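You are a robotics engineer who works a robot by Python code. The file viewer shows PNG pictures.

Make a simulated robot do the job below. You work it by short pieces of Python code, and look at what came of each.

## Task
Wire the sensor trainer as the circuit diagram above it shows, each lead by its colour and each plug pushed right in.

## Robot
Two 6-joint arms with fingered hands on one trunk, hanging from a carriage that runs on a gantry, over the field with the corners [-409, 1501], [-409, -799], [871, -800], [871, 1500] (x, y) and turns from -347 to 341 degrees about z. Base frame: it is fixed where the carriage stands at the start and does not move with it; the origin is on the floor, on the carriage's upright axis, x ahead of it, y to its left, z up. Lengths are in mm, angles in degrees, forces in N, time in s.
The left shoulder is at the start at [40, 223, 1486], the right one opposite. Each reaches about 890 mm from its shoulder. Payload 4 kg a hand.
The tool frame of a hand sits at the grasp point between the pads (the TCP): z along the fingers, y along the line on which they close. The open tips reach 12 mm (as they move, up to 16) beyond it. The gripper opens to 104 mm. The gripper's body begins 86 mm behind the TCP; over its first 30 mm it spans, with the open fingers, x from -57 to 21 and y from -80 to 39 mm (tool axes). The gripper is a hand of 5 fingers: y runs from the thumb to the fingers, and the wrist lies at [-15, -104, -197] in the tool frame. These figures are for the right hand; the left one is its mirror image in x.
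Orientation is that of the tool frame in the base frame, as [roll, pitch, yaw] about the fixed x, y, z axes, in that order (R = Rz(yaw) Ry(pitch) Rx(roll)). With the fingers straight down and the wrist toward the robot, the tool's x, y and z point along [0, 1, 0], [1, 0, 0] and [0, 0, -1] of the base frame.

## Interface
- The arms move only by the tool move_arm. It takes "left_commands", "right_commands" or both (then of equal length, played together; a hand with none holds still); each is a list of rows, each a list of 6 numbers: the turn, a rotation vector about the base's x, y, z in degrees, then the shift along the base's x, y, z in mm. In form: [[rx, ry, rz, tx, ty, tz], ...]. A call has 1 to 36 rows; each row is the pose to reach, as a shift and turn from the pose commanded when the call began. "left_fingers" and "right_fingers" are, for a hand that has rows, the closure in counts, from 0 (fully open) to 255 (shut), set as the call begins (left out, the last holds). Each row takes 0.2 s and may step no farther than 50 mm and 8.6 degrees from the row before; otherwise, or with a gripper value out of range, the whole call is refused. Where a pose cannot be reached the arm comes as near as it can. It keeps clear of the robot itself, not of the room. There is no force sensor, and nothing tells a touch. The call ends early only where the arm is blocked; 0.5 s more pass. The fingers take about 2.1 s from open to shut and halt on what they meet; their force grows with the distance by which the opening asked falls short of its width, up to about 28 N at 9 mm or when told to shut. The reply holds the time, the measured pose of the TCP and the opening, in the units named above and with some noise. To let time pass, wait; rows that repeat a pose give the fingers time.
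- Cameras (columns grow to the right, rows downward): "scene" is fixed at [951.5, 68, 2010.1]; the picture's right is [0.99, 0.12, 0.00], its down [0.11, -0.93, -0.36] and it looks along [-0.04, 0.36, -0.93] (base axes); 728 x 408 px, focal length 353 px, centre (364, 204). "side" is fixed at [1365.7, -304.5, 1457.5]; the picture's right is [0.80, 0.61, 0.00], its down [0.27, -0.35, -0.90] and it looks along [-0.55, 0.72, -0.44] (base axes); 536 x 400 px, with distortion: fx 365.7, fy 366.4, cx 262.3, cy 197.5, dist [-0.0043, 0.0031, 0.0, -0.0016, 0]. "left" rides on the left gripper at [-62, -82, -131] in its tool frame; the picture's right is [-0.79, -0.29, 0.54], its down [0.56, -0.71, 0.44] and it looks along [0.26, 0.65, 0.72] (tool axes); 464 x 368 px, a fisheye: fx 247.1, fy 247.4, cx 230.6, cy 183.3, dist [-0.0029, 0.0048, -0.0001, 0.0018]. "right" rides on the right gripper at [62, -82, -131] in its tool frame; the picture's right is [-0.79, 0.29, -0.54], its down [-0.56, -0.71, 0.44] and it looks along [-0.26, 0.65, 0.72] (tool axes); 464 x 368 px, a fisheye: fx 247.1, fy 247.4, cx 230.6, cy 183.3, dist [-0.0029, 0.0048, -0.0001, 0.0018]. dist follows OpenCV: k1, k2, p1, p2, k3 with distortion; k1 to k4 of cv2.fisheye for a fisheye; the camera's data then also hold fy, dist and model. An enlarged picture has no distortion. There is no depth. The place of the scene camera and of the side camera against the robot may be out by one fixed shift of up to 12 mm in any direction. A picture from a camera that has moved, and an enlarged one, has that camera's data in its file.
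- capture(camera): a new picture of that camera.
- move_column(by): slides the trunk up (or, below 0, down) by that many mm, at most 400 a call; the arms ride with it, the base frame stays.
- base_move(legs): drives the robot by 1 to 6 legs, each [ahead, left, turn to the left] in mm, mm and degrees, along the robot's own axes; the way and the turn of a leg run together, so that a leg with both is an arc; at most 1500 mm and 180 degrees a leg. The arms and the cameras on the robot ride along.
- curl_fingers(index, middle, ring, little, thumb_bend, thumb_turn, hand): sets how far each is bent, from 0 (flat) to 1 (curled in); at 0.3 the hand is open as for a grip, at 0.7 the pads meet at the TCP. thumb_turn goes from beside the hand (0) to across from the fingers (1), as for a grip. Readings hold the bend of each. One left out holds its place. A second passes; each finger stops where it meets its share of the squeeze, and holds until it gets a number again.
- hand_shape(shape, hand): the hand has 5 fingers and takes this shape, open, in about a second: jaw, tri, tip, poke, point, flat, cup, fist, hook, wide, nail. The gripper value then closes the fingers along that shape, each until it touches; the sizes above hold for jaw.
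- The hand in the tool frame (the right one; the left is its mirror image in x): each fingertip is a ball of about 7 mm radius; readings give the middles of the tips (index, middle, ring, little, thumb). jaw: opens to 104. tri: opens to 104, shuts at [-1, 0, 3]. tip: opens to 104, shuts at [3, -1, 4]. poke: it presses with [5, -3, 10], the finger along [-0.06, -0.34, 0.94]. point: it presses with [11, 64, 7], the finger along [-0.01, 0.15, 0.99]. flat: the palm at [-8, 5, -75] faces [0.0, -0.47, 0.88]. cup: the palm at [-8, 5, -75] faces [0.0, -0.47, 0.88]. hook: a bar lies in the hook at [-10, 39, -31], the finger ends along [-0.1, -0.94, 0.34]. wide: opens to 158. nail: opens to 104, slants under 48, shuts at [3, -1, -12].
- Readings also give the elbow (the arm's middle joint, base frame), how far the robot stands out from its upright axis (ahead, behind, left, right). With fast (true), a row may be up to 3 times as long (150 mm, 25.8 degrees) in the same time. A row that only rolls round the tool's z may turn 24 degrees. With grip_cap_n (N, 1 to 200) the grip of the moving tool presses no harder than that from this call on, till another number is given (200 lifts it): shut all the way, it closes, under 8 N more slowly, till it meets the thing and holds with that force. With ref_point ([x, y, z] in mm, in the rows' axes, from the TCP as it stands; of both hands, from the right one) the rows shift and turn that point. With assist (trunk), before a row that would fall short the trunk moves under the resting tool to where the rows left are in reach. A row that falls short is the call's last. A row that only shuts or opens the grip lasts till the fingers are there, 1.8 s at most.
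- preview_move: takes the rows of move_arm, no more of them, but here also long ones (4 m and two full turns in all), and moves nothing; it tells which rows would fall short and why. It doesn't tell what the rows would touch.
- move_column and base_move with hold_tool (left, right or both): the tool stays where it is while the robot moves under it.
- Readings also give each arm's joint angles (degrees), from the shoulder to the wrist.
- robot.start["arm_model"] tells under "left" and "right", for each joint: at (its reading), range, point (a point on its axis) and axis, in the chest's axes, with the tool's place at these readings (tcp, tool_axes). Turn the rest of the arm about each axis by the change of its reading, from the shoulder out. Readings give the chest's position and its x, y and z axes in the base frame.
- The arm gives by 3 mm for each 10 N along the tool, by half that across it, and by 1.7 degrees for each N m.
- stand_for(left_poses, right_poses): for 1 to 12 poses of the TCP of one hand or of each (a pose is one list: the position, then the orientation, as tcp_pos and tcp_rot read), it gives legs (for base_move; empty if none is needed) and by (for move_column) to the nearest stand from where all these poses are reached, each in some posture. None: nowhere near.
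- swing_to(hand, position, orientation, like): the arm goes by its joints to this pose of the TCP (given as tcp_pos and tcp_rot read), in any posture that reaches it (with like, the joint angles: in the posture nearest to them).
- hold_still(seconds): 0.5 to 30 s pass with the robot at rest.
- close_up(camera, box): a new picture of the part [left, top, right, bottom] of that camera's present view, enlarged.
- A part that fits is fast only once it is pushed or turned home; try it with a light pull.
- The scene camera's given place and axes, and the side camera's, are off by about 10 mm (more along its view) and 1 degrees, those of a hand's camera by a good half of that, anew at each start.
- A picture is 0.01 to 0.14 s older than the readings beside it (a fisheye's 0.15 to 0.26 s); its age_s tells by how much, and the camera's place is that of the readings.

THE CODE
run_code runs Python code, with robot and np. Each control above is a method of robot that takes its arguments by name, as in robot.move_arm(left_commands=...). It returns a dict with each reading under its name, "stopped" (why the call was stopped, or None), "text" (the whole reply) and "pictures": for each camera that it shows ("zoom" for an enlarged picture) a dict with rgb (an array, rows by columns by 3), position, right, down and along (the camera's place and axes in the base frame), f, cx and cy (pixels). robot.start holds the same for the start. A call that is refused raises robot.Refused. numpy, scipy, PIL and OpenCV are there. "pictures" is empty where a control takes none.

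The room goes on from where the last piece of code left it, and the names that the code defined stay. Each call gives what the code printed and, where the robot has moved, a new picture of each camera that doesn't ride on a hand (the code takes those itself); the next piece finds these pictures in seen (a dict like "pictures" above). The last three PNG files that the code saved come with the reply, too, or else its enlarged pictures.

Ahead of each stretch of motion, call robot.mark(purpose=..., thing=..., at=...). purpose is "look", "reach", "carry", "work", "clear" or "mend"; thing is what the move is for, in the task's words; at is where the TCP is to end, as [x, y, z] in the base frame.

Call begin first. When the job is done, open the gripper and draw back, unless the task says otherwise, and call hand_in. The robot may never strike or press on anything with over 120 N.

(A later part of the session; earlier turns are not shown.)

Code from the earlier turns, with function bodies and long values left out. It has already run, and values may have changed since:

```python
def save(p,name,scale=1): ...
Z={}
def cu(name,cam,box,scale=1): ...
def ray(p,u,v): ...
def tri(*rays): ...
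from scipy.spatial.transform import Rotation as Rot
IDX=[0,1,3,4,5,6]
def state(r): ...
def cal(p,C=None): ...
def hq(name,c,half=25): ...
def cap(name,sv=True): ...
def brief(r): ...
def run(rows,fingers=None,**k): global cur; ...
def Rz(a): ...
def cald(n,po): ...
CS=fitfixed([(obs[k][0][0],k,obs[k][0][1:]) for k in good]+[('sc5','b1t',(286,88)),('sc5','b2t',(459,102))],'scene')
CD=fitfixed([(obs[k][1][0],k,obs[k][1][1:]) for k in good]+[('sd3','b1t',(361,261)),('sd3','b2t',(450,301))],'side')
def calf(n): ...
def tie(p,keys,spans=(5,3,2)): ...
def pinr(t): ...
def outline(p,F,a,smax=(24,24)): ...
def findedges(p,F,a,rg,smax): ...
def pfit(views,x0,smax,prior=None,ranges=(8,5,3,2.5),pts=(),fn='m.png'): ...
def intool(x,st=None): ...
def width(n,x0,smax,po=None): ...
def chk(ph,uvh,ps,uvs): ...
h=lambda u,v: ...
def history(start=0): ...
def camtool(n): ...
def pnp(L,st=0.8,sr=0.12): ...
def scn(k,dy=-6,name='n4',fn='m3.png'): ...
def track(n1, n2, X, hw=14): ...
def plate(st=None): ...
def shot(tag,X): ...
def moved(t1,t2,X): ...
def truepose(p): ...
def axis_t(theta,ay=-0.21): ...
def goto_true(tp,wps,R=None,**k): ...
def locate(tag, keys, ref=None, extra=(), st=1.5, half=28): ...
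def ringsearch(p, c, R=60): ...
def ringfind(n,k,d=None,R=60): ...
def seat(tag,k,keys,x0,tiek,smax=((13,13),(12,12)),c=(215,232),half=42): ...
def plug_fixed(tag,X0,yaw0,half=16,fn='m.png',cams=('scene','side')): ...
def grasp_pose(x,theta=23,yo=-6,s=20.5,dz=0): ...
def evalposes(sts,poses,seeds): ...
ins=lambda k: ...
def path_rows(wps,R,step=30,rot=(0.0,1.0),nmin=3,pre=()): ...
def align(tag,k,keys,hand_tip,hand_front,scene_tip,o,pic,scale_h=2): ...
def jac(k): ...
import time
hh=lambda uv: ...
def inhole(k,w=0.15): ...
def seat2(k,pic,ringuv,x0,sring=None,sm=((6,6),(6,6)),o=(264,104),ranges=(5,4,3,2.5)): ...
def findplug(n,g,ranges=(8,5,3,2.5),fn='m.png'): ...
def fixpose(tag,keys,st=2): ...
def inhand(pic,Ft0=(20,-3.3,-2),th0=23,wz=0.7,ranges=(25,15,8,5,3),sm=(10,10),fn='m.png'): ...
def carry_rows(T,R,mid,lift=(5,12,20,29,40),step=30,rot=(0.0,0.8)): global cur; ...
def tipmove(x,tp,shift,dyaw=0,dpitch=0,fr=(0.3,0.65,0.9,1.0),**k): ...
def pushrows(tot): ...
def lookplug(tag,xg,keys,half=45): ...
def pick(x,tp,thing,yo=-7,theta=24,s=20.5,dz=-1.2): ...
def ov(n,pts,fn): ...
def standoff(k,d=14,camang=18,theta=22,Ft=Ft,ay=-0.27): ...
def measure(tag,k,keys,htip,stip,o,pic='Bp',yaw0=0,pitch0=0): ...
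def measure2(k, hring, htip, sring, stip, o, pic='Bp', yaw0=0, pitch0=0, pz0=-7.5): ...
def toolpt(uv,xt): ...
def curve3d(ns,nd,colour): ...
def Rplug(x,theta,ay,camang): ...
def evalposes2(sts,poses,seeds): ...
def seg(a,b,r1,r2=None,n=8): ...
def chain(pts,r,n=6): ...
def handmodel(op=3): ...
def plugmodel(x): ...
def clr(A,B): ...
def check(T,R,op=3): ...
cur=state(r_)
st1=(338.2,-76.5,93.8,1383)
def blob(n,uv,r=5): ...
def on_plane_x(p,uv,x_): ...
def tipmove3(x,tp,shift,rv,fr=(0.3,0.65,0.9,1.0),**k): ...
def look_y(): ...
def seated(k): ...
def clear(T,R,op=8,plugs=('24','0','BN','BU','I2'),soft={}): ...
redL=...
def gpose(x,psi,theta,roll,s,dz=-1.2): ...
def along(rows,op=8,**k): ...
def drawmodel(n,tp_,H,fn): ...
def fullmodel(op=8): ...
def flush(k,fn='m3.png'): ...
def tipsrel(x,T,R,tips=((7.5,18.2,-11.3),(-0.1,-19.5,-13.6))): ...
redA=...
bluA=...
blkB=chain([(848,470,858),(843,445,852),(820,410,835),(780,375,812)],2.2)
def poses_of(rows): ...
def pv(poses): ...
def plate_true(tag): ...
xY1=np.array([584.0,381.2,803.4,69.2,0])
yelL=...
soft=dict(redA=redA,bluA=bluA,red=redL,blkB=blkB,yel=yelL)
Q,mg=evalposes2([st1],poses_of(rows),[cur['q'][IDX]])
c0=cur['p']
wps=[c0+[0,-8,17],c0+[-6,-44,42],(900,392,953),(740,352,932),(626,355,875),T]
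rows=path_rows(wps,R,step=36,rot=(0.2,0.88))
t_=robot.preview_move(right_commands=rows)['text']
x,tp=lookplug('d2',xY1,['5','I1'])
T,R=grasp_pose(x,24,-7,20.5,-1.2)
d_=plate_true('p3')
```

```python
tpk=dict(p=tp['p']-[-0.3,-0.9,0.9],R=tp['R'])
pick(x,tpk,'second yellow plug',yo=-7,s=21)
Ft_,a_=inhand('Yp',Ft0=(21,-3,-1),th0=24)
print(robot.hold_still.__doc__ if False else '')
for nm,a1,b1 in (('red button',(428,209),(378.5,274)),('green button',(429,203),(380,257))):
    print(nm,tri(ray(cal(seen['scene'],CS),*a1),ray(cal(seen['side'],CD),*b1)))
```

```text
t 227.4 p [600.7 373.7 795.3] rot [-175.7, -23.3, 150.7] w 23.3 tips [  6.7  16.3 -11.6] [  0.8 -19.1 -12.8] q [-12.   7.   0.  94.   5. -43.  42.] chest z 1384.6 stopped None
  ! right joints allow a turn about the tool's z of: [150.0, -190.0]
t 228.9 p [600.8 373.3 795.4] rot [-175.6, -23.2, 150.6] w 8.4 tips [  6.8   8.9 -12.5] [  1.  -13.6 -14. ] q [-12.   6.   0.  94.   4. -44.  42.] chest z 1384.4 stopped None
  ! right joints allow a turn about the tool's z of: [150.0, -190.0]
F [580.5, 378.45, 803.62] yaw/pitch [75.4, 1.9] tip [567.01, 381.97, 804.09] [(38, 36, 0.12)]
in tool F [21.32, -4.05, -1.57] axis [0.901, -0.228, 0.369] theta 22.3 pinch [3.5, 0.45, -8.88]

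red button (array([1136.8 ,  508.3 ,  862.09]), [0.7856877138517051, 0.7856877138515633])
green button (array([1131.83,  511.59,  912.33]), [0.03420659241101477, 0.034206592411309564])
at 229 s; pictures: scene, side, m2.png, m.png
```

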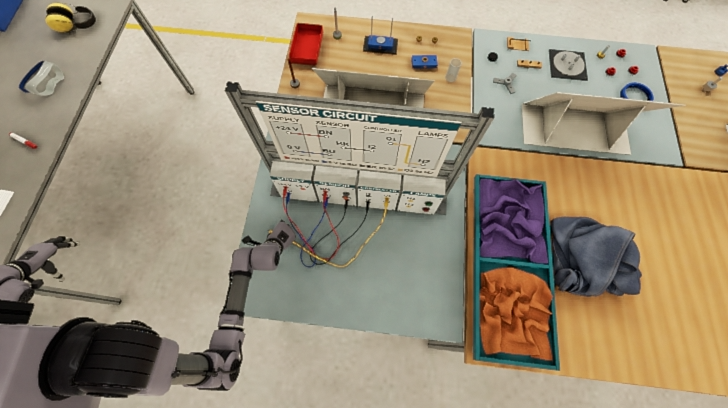

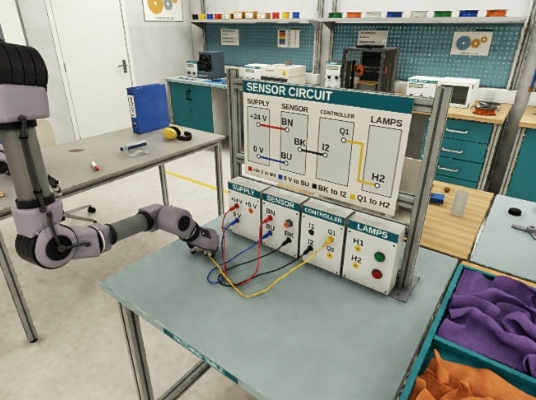

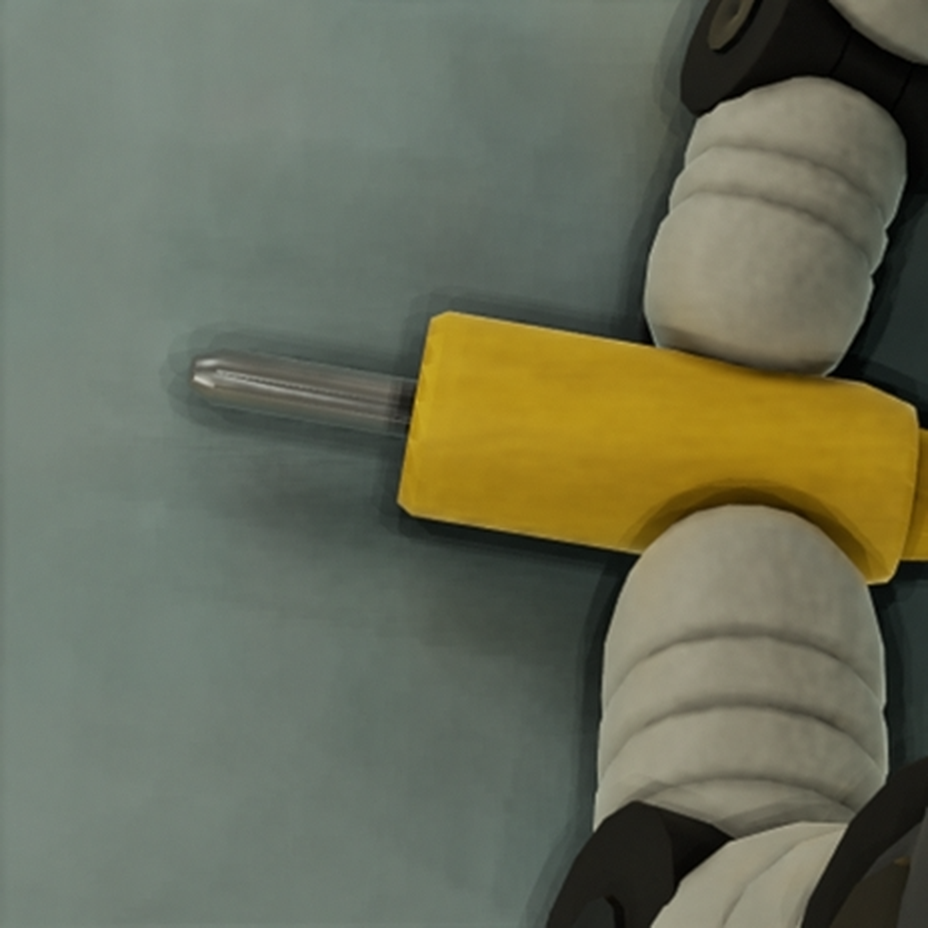

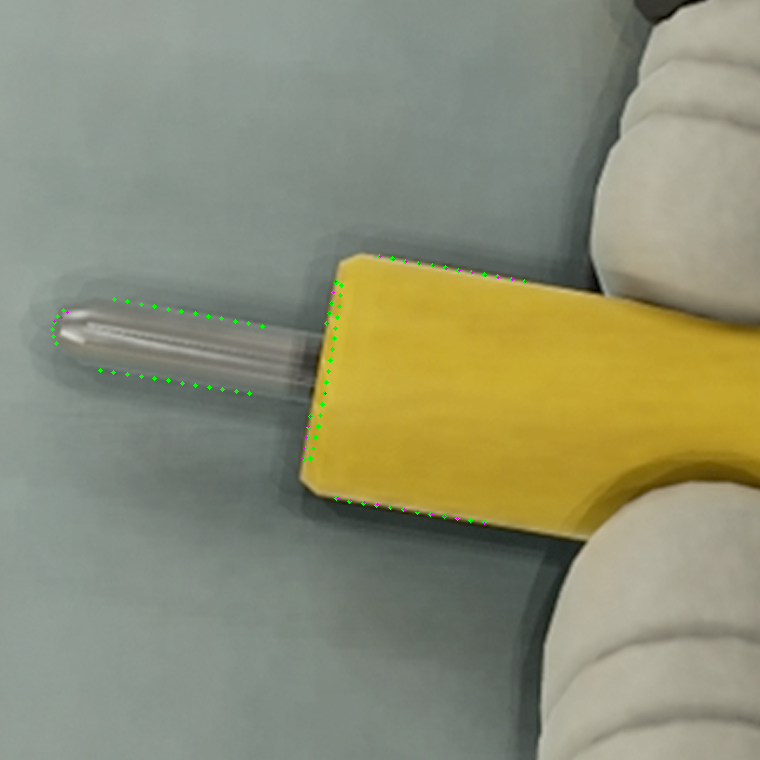

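```python
TH,RH=standoff('H2',14,19,theta=22.5,Ft=np.array([21.2,-4.3,-1.0]),ay=-0.25);TH=TH+[-0.8,-2,0.5];Hp=[(TH,RH),(TH+[0,39,5],RH)]
res_=[]
for dx in range(40,141,10):
    for dy in range(0,101,10):
        s_=(338.2+dx,-76.5+dy,93.8,1384.4);res_.append((dx,dy,s_))
Q,mg=evalposes2([r_[2] for r_ in res_],Hp,[np.array([21,34,56,-1,-66,105.])])
ok=[(np.hypot(r_[0],r_[1]),r_[:2],Q[i,1].round(),mg[i].round()) for i,r_ in enumerate(res_) if Q[i,1,2]>42 and mg[i].min()>20]
for o_ in sorted(ok,key=lambda t:t[0])[:5]: print(o_)
cu('cs','scene',[395,190,450,220]);cu('cd','side',[340,235,405,290])
BT=np.vstack([np.array([[1136+9*np.cos(t),505,z_+9*np.sin(t),6] for t in np.radians(np.arange(0,360,30))]) for z_ in (858,914)])
print(clear(TH+[0,33,0],RH,0,plugs=('Q1',),soft=dict(btn=BT,yel=yelL)),clear(TH+[0,31,0],RH,10,plugs=('Q1',),soft=dict(btn=BT)))
r_=robot.capture(camera='right');print([l for l in r_['text'].split('\n') if any(w in l for w in ('elbow','stands','left_tcp_pos','robot x'))])
```

```text
(np.float64(84.8528137423857), (60, 60), array([ 23.,  34.,  43.,   0., -56., 106.]), array([54., 41.]))
(np.float64(86.02325267042627), (50, 70), array([ 21.,  35.,  44.,   2., -56., 105.]), array([54., 42.]))
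(np.float64(86.02325267042627), (70, 50), array([ 24.,  33.,  42.,  -2., -56., 106.]), array([53., 40.]))
(np.float64(89.44271909999159), (40, 80), array([ 20.,  36.,  45.,   4., -55., 105.]), array([54., 43.]))
(np.float64(92.19544457292888), (60, 70), array([ 19.,  35.,  47.,   2., -57., 107.]), array([53., 45.]))
cs (408, 728, 3) 4676.9 -410.3 190.8
cd (396, 536, 3) 2627.4 -525.7 -269.1
{'panel': ('stalk', 2.2), 'table': ('index', 58.4), 'nose': ('wrist', 123.6), 'Q1': ('thbase', 21.6), 'btn': ('back', 17.8), 'yel': ('thbase', 31.2)} {'panel': ('stalk', 3.4), 'table': ('index', 56.9), 'nose': ('wrist', 124.3), 'Q1': ('thumb', 18.9), 'btn': ('index', 15.6)}
[]
at 229 s; pictures: cs.png, cd.png
```

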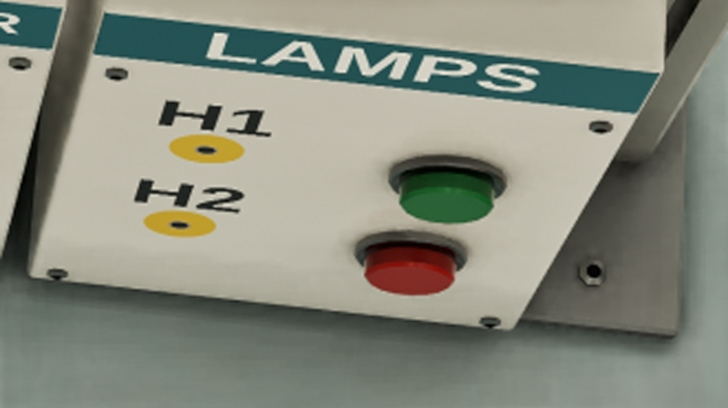

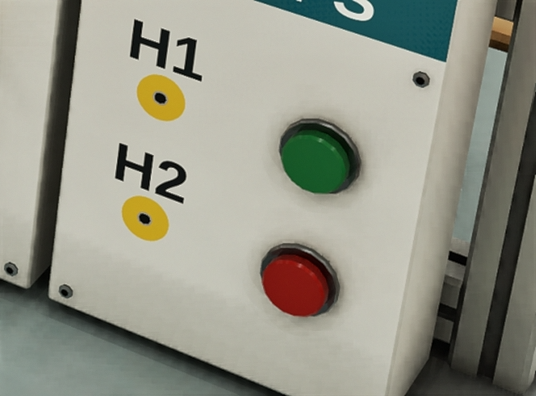

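```python
print(tri(ray(calf('cs'),409,274),ray(calf('cd'),294,286)),tri(ray(calf('cs'),446,202),ray(calf('cd'),313,163)))
c0=cur['p'];Rm=Rz(-42)@cur['R']
Tm=np.array([735,300,935.])
rows=path_rows([c0+[0,-1,12],c0+[3,-12,42],(645,325,895),Tm],Rm,step=28,rot=(0.2,1.0))
along(rows,0,plugs=('0','24'),soft=dict(redA=redA,bluA=bluA,red=redL))
Q,mg=evalposes2([st1],poses_of(rows),[cur['q'][IDX]]);print(mg.round(),Q[0,-1].round())
t_=robot.preview_move(right_commands=rows)['text'];print(len(rows),t_[:200])
```

```text
(array([1131.05,  504.41,  859.05]), [0.29528159646742547, 0.29528159646789837]) (array([1130.95,  504.19,  913.95]), [0.11811326791558224, 0.11811326791584506])
[601. 372. 807.] {'bluA': ('back', 12.8)}
[602. 368. 823.] {}
[605. 359. 842.] {}
[614. 348. 861.] {}
[629. 335. 880.] {}
[646. 324. 896.] {}
[665. 316. 909.] {}
[686. 310. 920.] {}
[706. 305. 927.] {}
[723. 302. 932.] {}
[735. 300. 935.] {}
[[29. 30. 30. 31. 29. 25. 23. 21. 21. 20. 20.]] [-28.  25. 124. -12. -72. 100.]
11 every row is in reach
right fingertips at the last pose, as now bent (base frame): [[743.0, 305.0, 948.0], [743.0, 272.0, 978.0], [747.0, 254.0, 980.0], [750.0, 238.0, 978.0], [724.0, 292.0, 949.0]]
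at 229 s; pictures: scene, side
```

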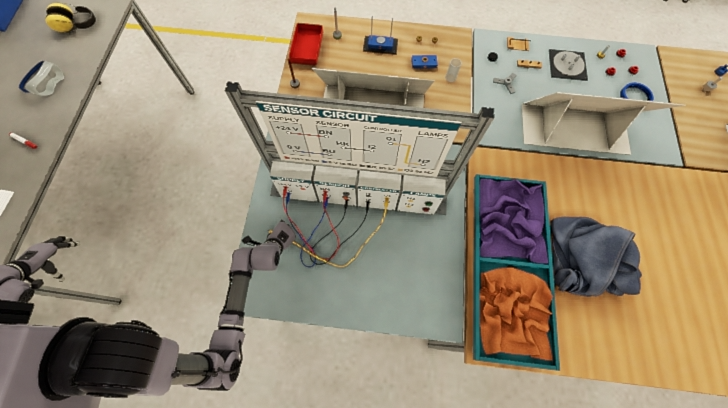

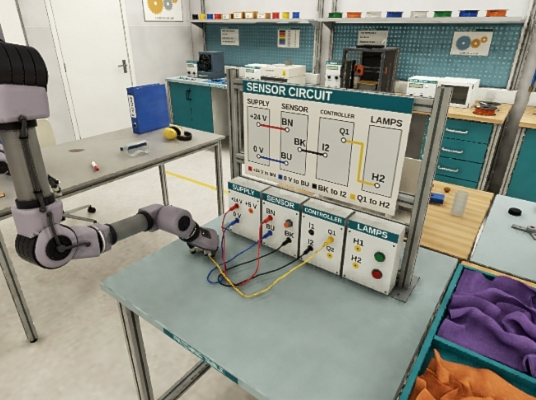

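```python
TH,RH=standoff('H2',14,18,theta=23,Ft=np.array([21.2,-4.3,-0.8]),ay=-0.25);TH=TH+[-0.8,-2,0.5]
robot.mark(purpose='carry',thing='second yellow plug to socket H2',at=[float(v) for v in TH])
run(rows,fingers=255,grip_cap_n=13)
r_=robot.base_move(legs=[[50,-74,0]]);cur=state(r_);brief(r_)
print([l for l in r_['text'].split('\n') if any(w in l for w in ('elbow','stands','left_tcp_pos','robot x'))])
time.sleep(0.4);cap('b0');hq('Yp',(215,232),42);Ft_,a_=inhand('Yp',Ft0=(21,-4,-1),th0=22)
```

```text
t 231.6 p [734.7 301.5 935.4] rot [-175.8, -23.4, 108.2] w 5.8 tips [  7.4   8.4 -12.7] [ -0.2 -13.1 -12.9] q [-28.  26.   0. 123. -12. -72. 101.] chest z 1384.4 stopped None
  ! right joints allow a turn about the tool's z of: [60.0, -50.0]
t 233.1 p [805.3 356.1 934.6] rot [-175.7, -23.1, 108.4] w 5.8 tips [  7.4   8.4 -12.7] [ -0.2 -13.1 -12.9] q [-28.  26.   0. 123. -12. -72. 101.] chest z 1385.3 stopped None
['left_tcp_pos: [39.0, 236.7, 879.7]', 'left_elbow: [44.8, -182.7, 1124.4]', 'right_elbow: [782.6, -74.3, 1092.8]', 'robot x, y, heading: [407.1, -21.3, 94.0]', 'stands out: [370.0, 205.0, 442.0, 484.0]']
F [795.08, 371.95, 942.76] yaw/pitch [33.9, -1.5] tip [787.31, 383.53, 942.39] [(36, 22, 0.6)]
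in tool F [21.14, -5.25, -0.75] axis [0.875, -0.236, 0.422] theta 25.7 pinch [3.5, -0.49, -9.25]
at 233 s; pictures: scene, side, b0.png, m.png
```

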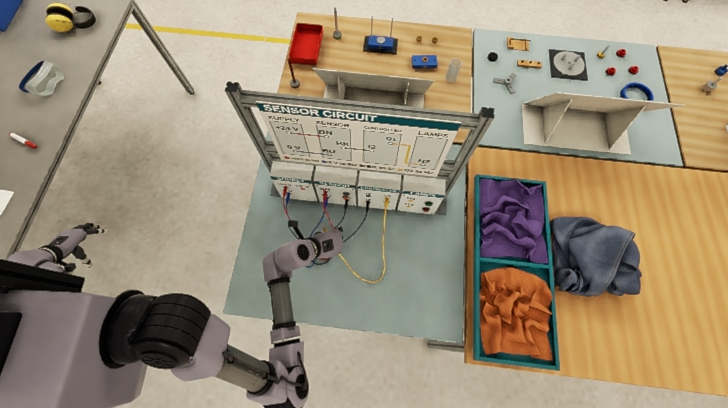

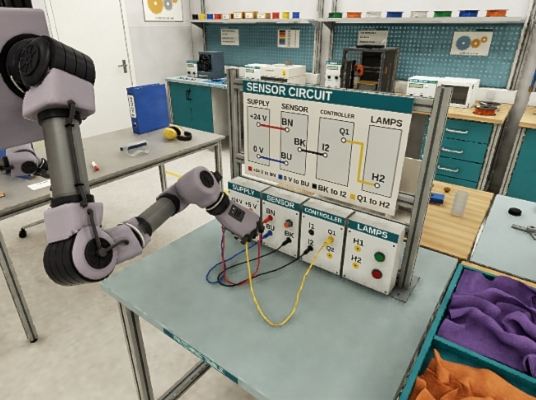

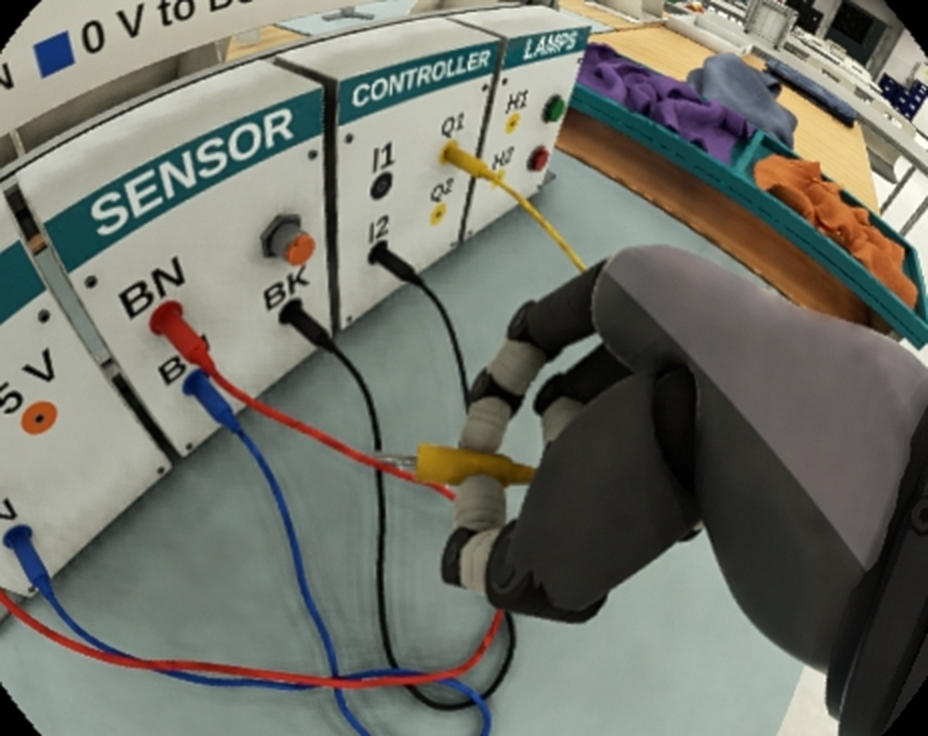

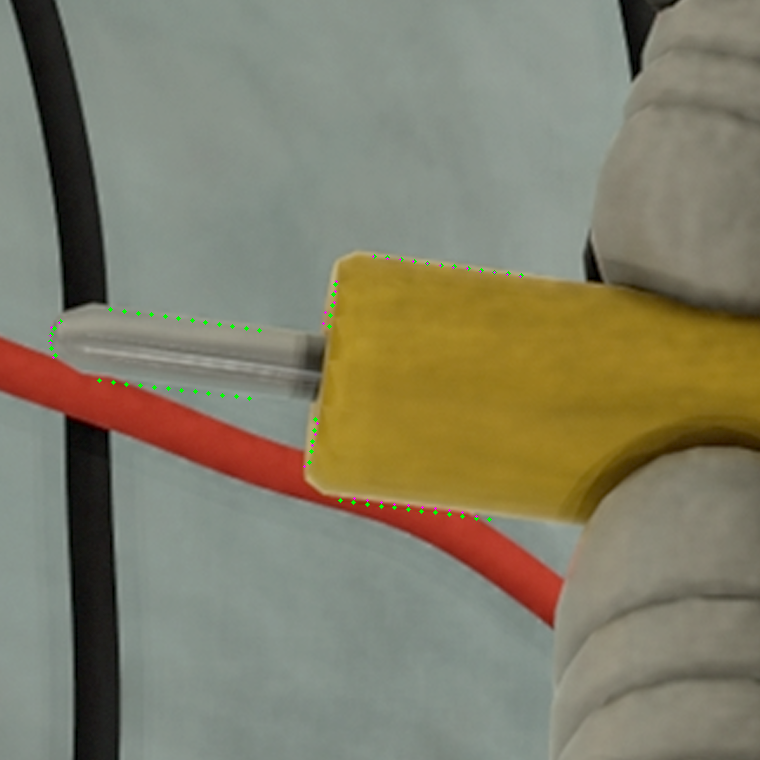

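```python
st1=(407.1,-21.3,94.0,1385.3)
cap('e0r',False);fixpose('e0',['I1','Q2','H1','5'],st=4);tp=truepose(cald('e0r','e0'));print(tp['p']-cur['p'],Rot.from_matrix(tp['R']@cur['R'].T).as_rotvec(degrees=True))
TH,RH=standoff('H2',14,18,theta=23,Ft=np.array([21.0,-4.8,-0.8]),ay=-0.26);print(TH)
T=TH-0.7*(tp['p']-cur['p'])+[-0.3,-1.5,0.5];R=RH
yelQ=chain([(988,468,914),(988,440,903),(990,390,860),(990,330,815),(985,270,800)],2.2)
rows=path_rows([(930,362,945),(1035,388,922),T+[-1,-30,14],T],R,step=30,rot=(0.0,0.8))
along(rows,0,plugs=('I2','Q1'),soft=dict(yel=yelQ,btn=BT))
Q,mg=evalposes2([st1],poses_of(rows),[cur['q'][IDX]]);print(mg.round(),Q[0,-1].round())
t_=robot.preview_move(right_commands=rows)['text'];print(len(rows),t_[:200])
```

```text
ring e0I1 I1 [1.9, 6.9] scale -0.01 med 0.12 72 q 40.0
 ring e0Q2 Q2 [0.9, 6.0] scale -0.008 med 0.1 72 q 40.0
 ring e0H1 H1 [-0.6, 6.1] scale -0.011 med 0.01 72 q 40.0
 ring e05 5 [-0.3, 6.1] scale -0.008 med 0.11 72 q 40.0
pnp [-0.64, -0.78, 0.11] [0.08, 0.07, 0.02] res [-0.6, 0.1, -0.3, 0.2, 0.9, -0.3, 0.2, -0.0, -0.2, -0.2, 0.0, 0.7, 0.6, 0.2]
[ 1.07  0.4  -0.82] [-0.01 -0.01 -0.1 ]
[1067.08  464.47  849.7 ]
[817. 356. 937.] {}
[832. 356. 940.] {}
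[851. 357. 942.] {}
[873. 358. 944.] {}
[897. 360. 945.] {}
[923. 361. 945.] {}
[951. 364. 944.] {}
[981. 370. 940.] {}
[1010.  377.  933.] {}
[1031.  386.  924.] {}
[1046.  396.  911.] {}
[1057.  410.  891.] {}
[1064.  424.  872.] {}
[1065.  438.  861.] {}
[1066.  452.  855.] {}
[1066.  463.  851.] {}
[[21. 21. 22. 23. 25. 27. 23. 23. 27. 33. 38. 43. 47. 50. 52. 53.]] [ 11.  36.  57.   5. -60. 111.]
16 every row is in reach
right fingertips at the last pose, as now bent (base frame): [[1076.0, 463.0, 863.0], [1064.0, 433.0, 902.0], [1057.0, 416.0, 904.0], [1050.0, 400.0, 903.0], [1054.0, 462.0, 865.
at 233 s; pictures: scene, side, 847_zoom.png, 848_zoom.png, 849_zoom.png
```

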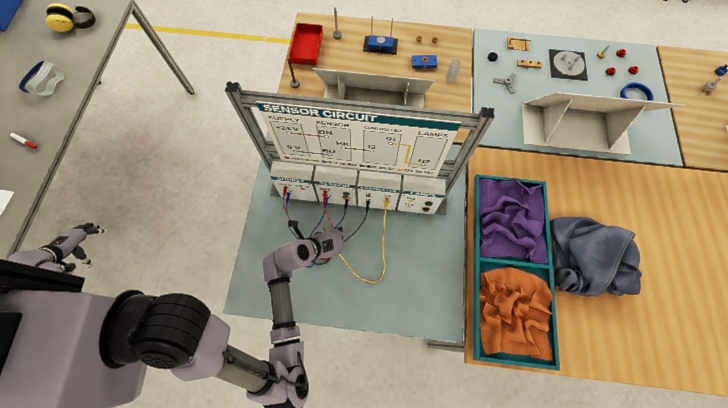

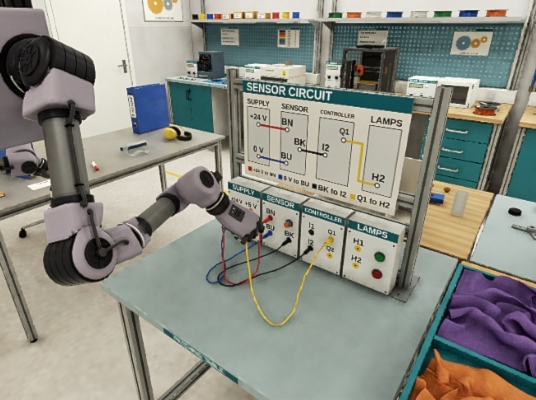

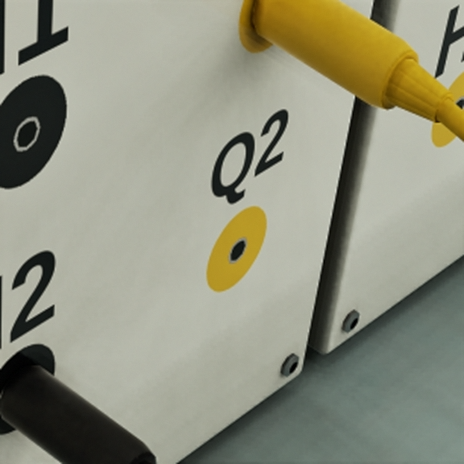

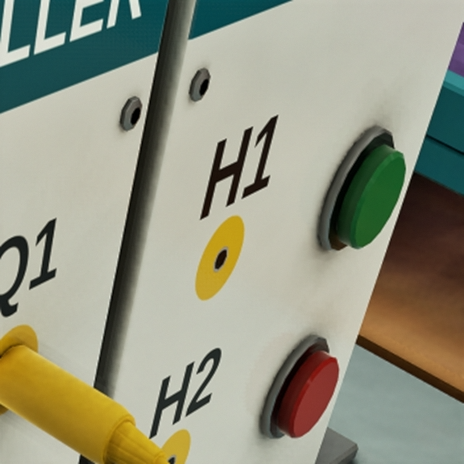

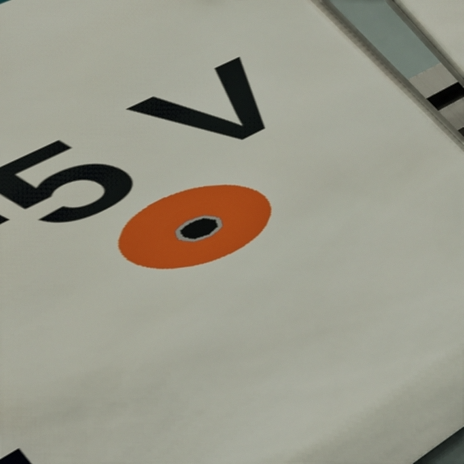

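```python
robot.mark(purpose='carry',thing='second yellow plug to socket H2',at=[float(v) for v in T])
run(rows)
time.sleep(0.4)
cap('b0');hq('Bp',(198,232),40);save(Z['Bp'],'m2.png',2);o=scn('H2',-12);print(cur['p']-T)
```

```text
t 236.9 p [1067.3  463.1  853.5] rot [-169.4, -19.7, 71.1] w 5.7 tips [  7.4   8.4 -12.7] [  0.9 -12.8 -12.7] q [ 12.  37.   0.  57.   5. -61. 110.] chest z 1385.4 stopped None
  ! right joints allow a turn about the tool's z of: [40.0, -60.0]
crop origin [264 104]
[1.26 0.41 2.73]
at 237 s; pictures: scene, side, b0.png, m2.png, m3.png
```

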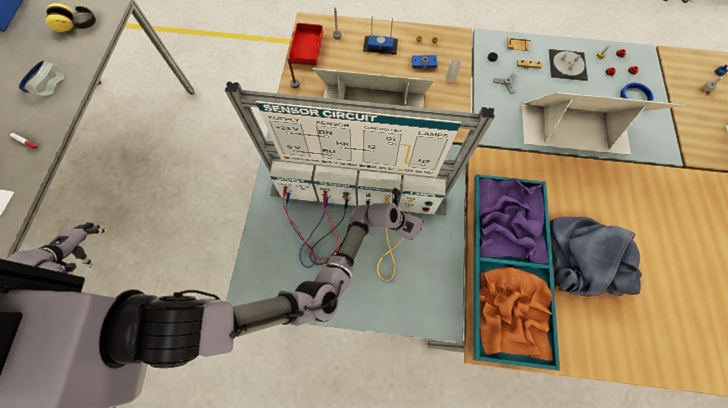

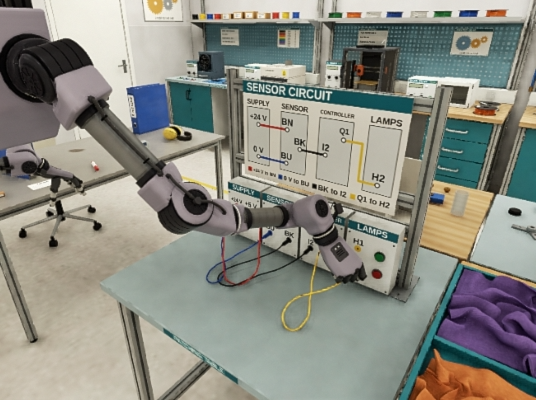

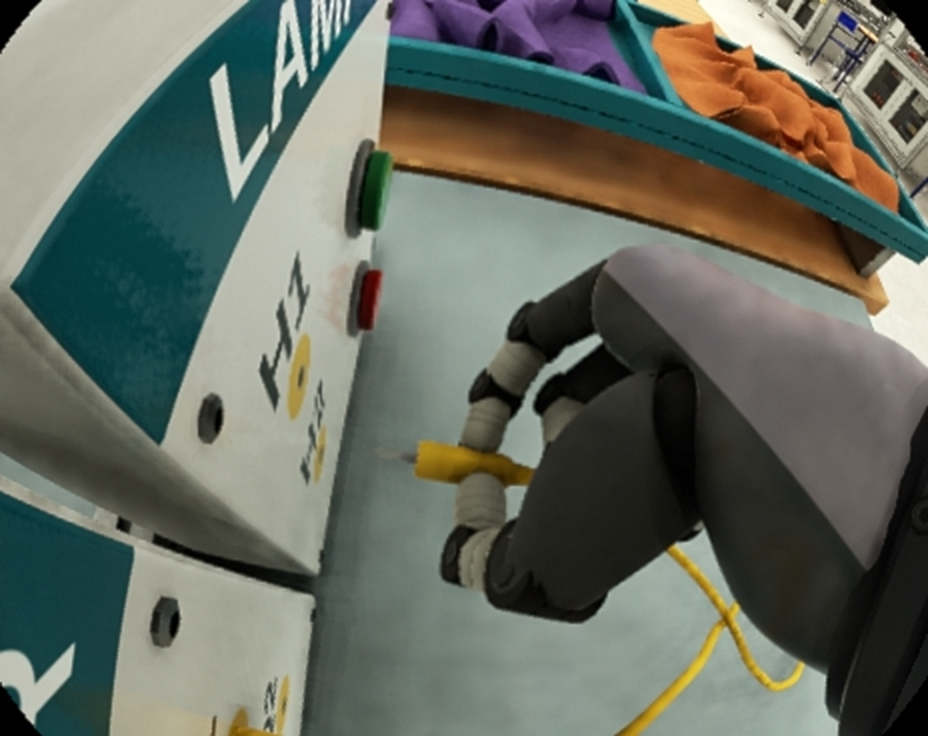

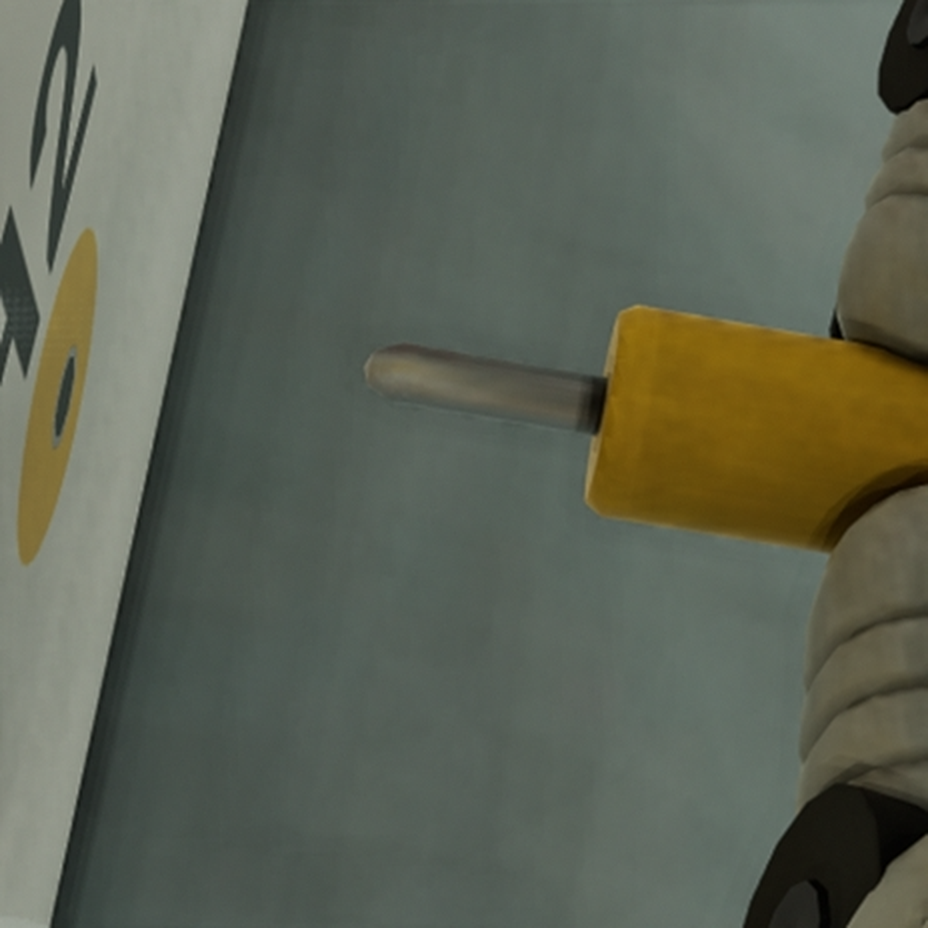

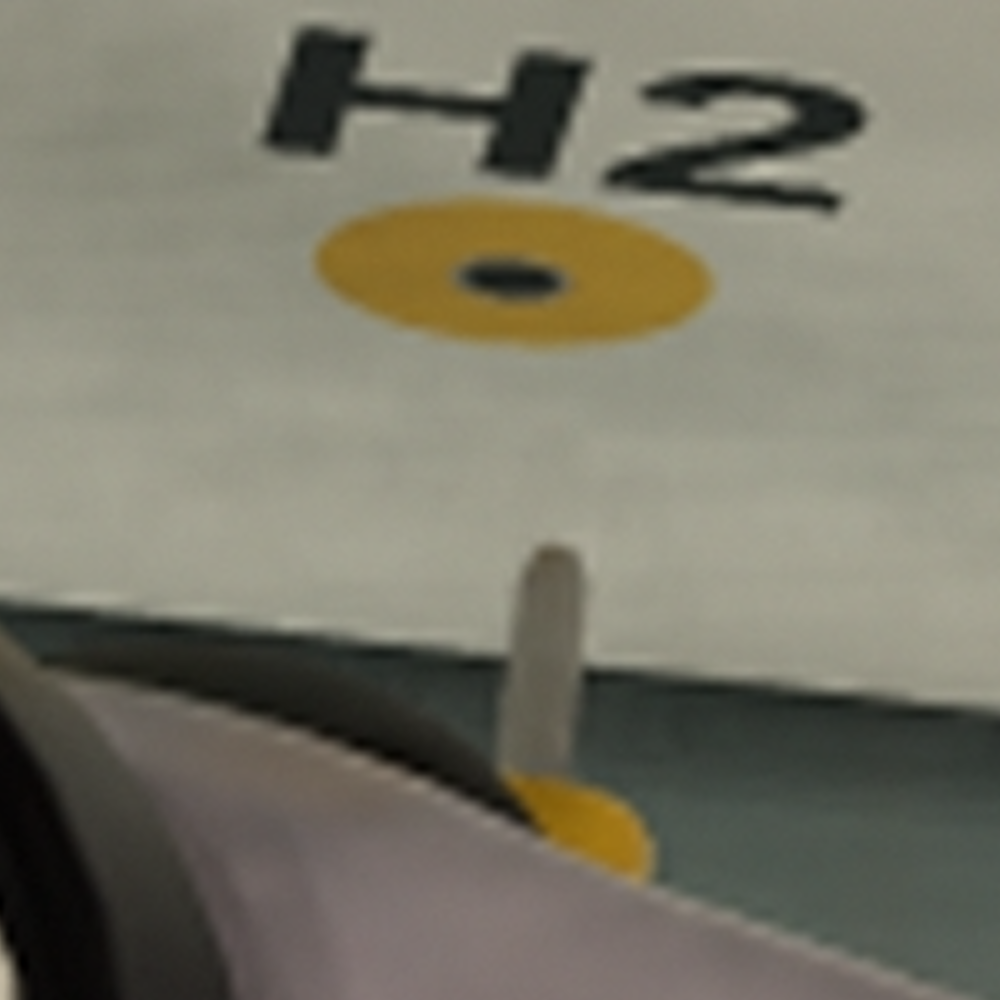

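```python
x,tp=measure2('H2',(65,399),(365,370),(513,279),(555,545),o,yaw0=-1,pitch0=0)
print(x,jac('H2'))
```

```text
pnp [1.84, -1.74, 0.9] [0.01, 0.01, 0.0] res [0.0, -0.0, 0.6, -0.6, 0.3, 0.1, 0.1, 0.0]
tip-socket: both [  1.81 -16.81   8.16] [0.43 0.43] lateral [  2.41 -16.93   5.14] vertical [  1.01 -17.08   9.42]
F [1071.2, 481.17, 863.34] yaw/pitch [-2.0, -2.7] tip [1071.68, 495.1, 862.69] [(27, 19, 0.53)]
in tool F [21.76, -4.49, -1.68] axis [0.883, -0.219, 0.415] theta 25.2 pinch [3.5, 0.03, -10.26]
hand-only tip-socket [  2.72 -16.94   4.25] true [1068.72  461.26  853.64] reading [1067.3  463.1  853.5]
[1070.89  481.17  864.24   -1.98   -2.69] [[20.5, 2.2], [1.4, -19.1], [2.6, -7.1]]
at 237 s; pictures: m.png
```

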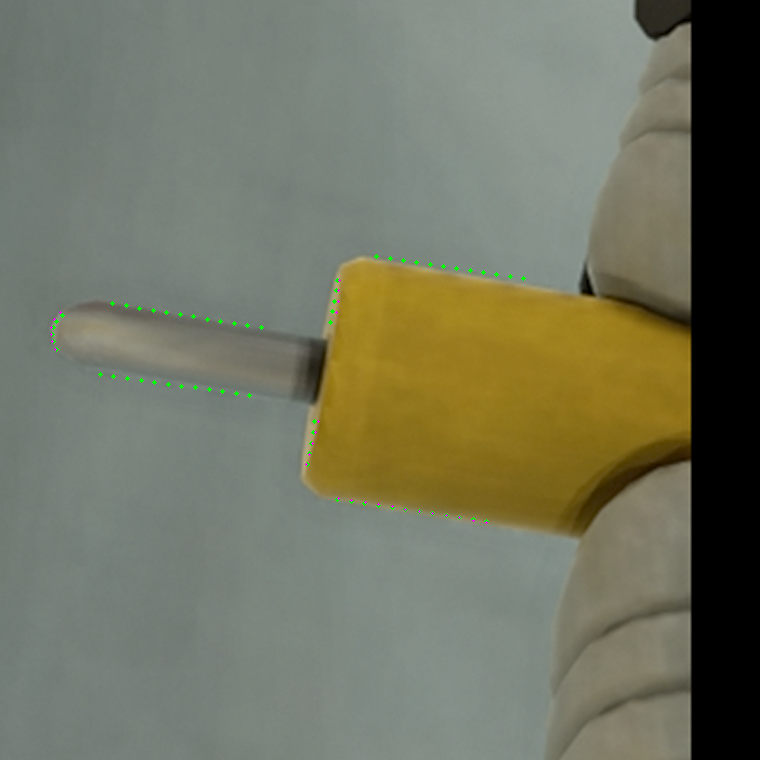

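```python
time.sleep(1.0)
hq('Bp',(198,232),40);save(Z['Bp'],'m2.png',2);o=scn('H2',-12)
shot('p3',plate());d_=plate_true('p3');print(cur['p']+d_)
```

```text
crop origin [264 104]
 screw [ 3.36 -4.19  0.33] [0.89 0.89]
 screw [ 0.46  5.23 -6.41] [1.78 1.78]
[1069.21  463.62  850.46]
at 237 s; pictures: m2.png, m3.png
```

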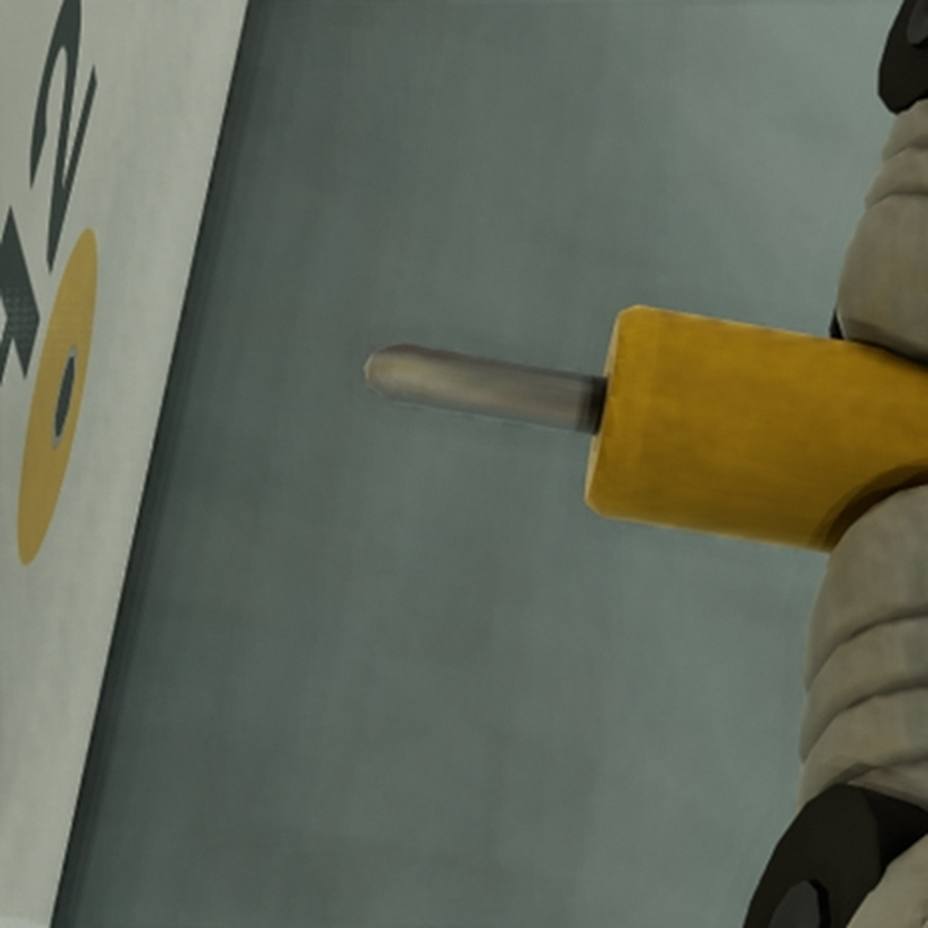

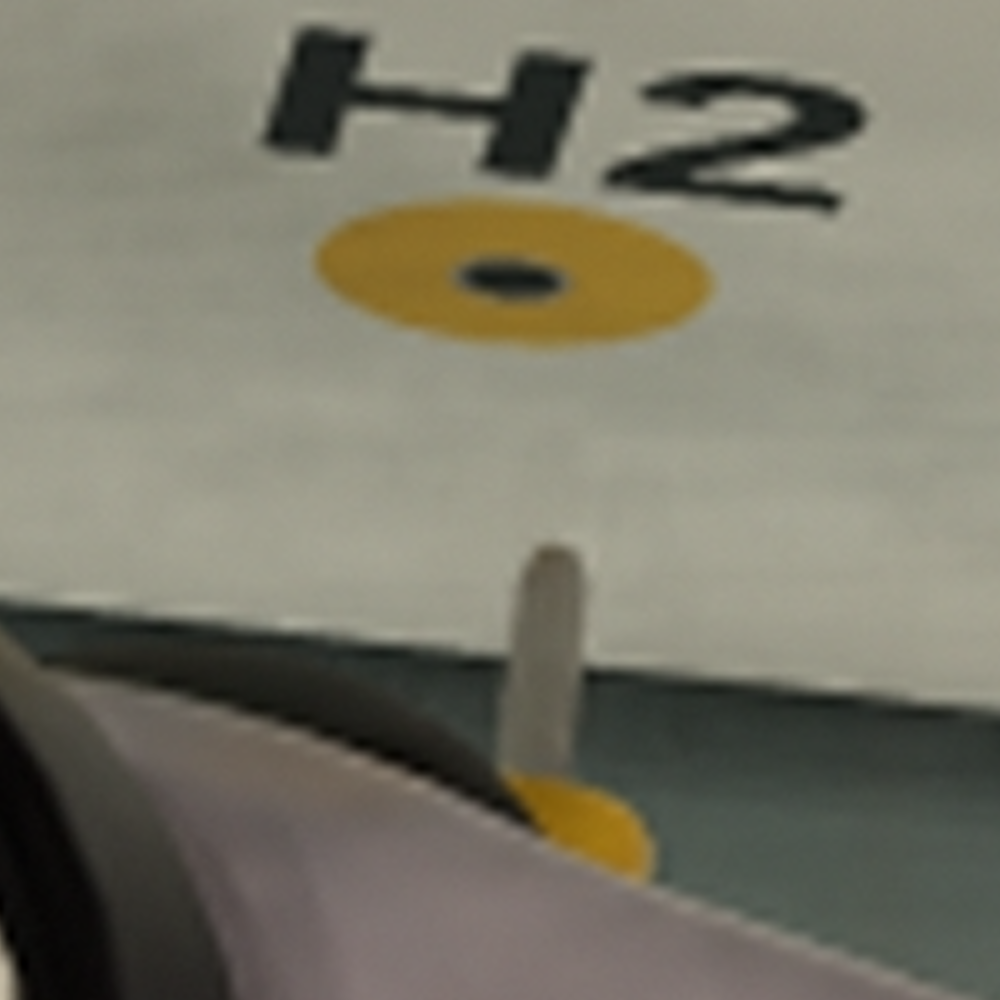

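```python
tipmove(x,tp,(-1.7,12.3,-4.6),dyaw=1.0)
time.sleep(0.4)
hq('Bp',(200,232),38);save(Z['Bp'],'m2.png',2);o=scn('H2',-6)
```

```text
t 238.7 p [1064.8  475.9  848.2] rot [-169.6, -19.8, 72.0] w 5.6 tips [  6.5   8.3 -11.4] [  0.9 -12.8 -12.7] q [ 15.  35.   0.  52.   3. -59. 109.] chest z 1385.3 stopped None
  ! right joints allow a turn about the tool's z of: [30.0, -60.0]
crop origin [264 104]
at 239 s; pictures: scene, side, m2.png, m3.png
```

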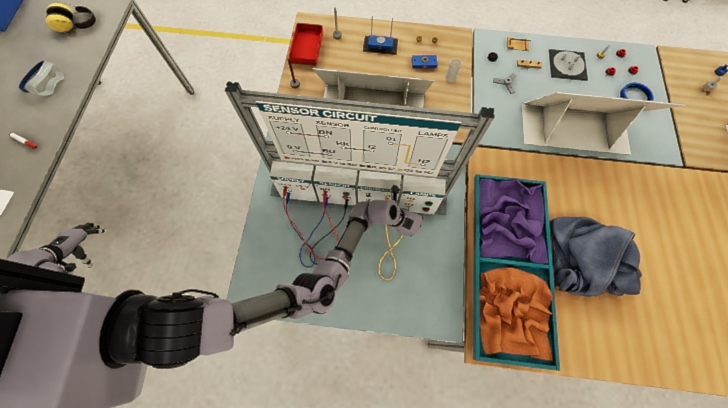

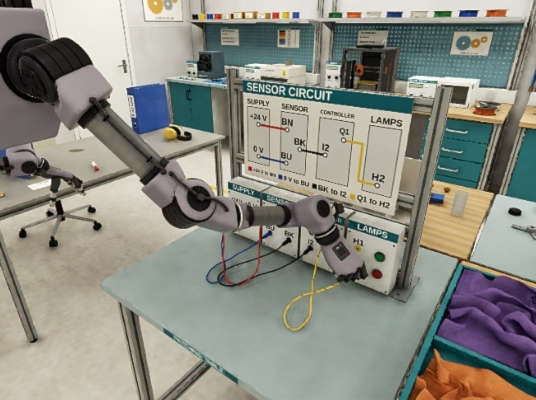

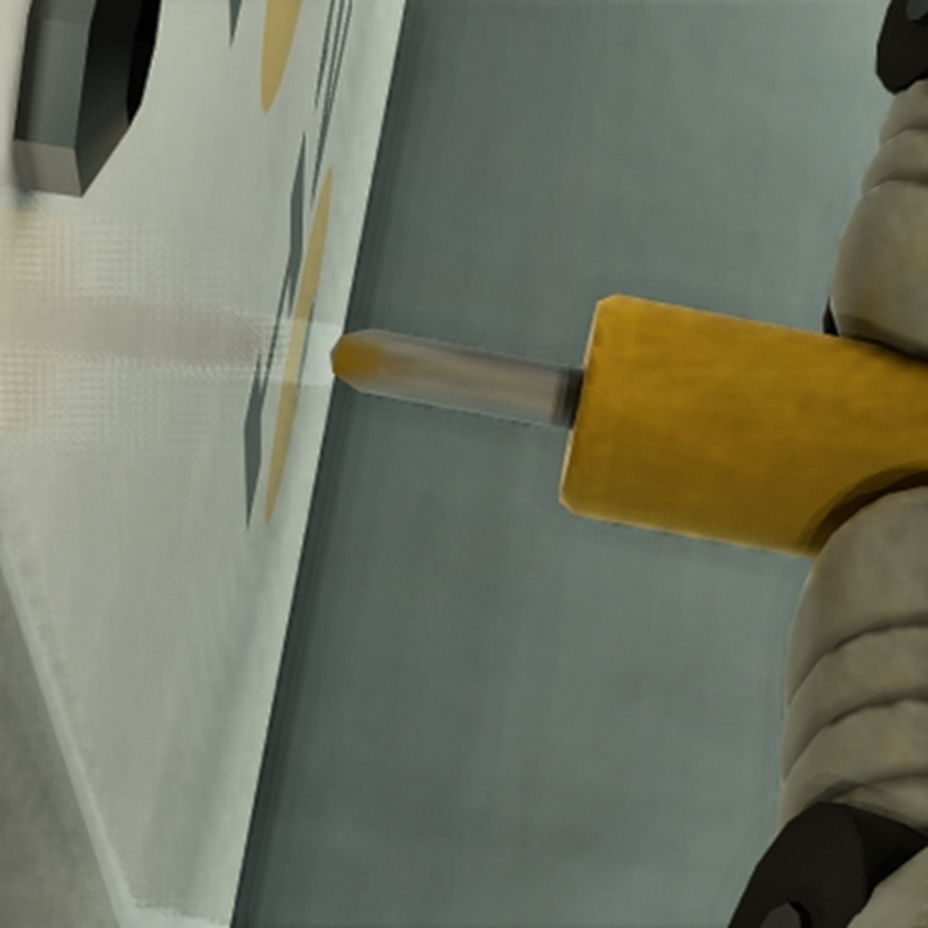

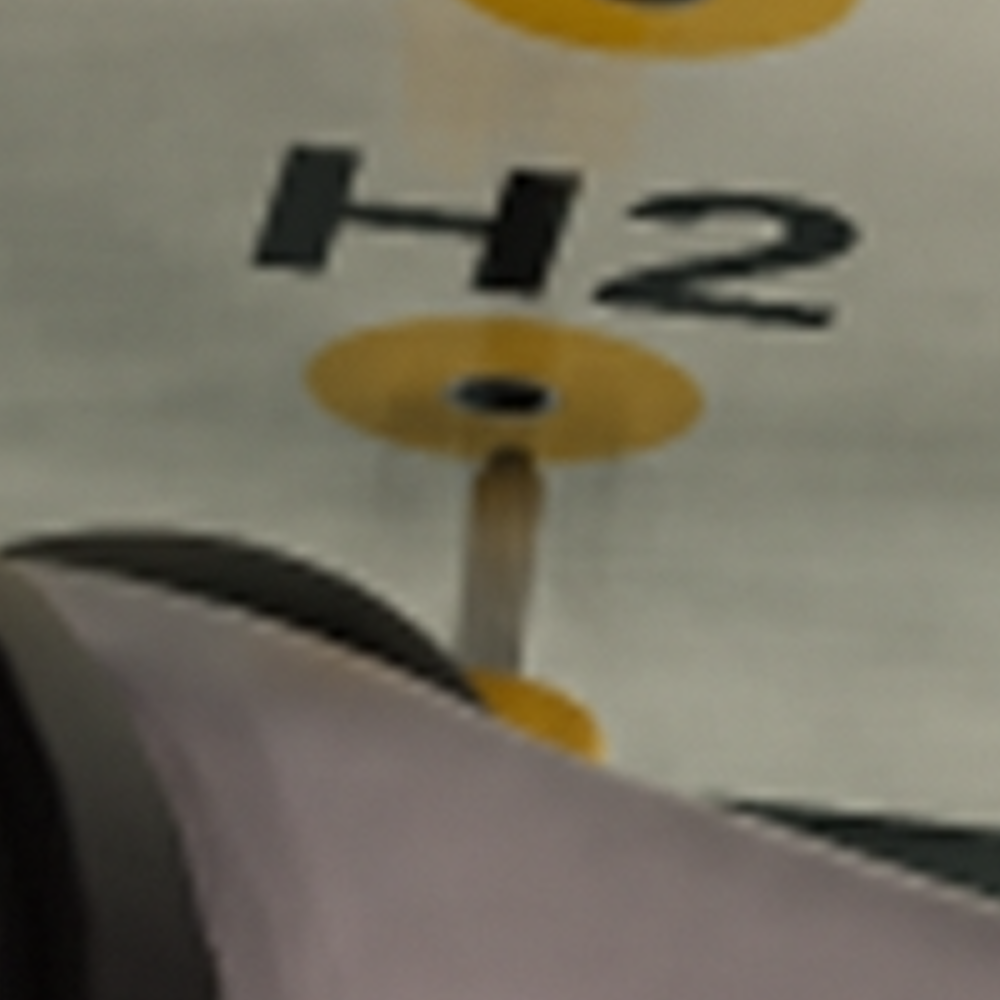

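```python
x,tp=measure2('H2',(302,346),(331,357),(504,396),(513,446),o,yaw0=-1,pitch0=-1)
```

```text
pnp [0.18, -1.71, 0.33] [0.01, 0.0, 0.0] res [0.0, -0.0, 0.1, -0.6, 0.1, 0.1, 0.0, 0.0]
tip-socket: both [ 0.84 -1.41 -3.2 ] [0.19 0.19] lateral [ 1.04 -1.47 -4.29] vertical [ 0.5  -1.53 -2.68]
F [1069.52, 496.58, 854.36] yaw/pitch [-2.4, -2.1] tip [1070.11, 510.5, 853.84] [(39, 21, 0.92)]
in tool F [21.5, -3.02, 0.82] axis [0.892, -0.201, 0.404] theta 24.4 pinch [3.5, 1.04, -7.33]
hand-only tip-socket [ 1.15 -1.53 -4.6 ] true [1066.15  476.3   847.31] reading [1064.8  475.9  848.2]
at 239 s; pictures: m.png
```

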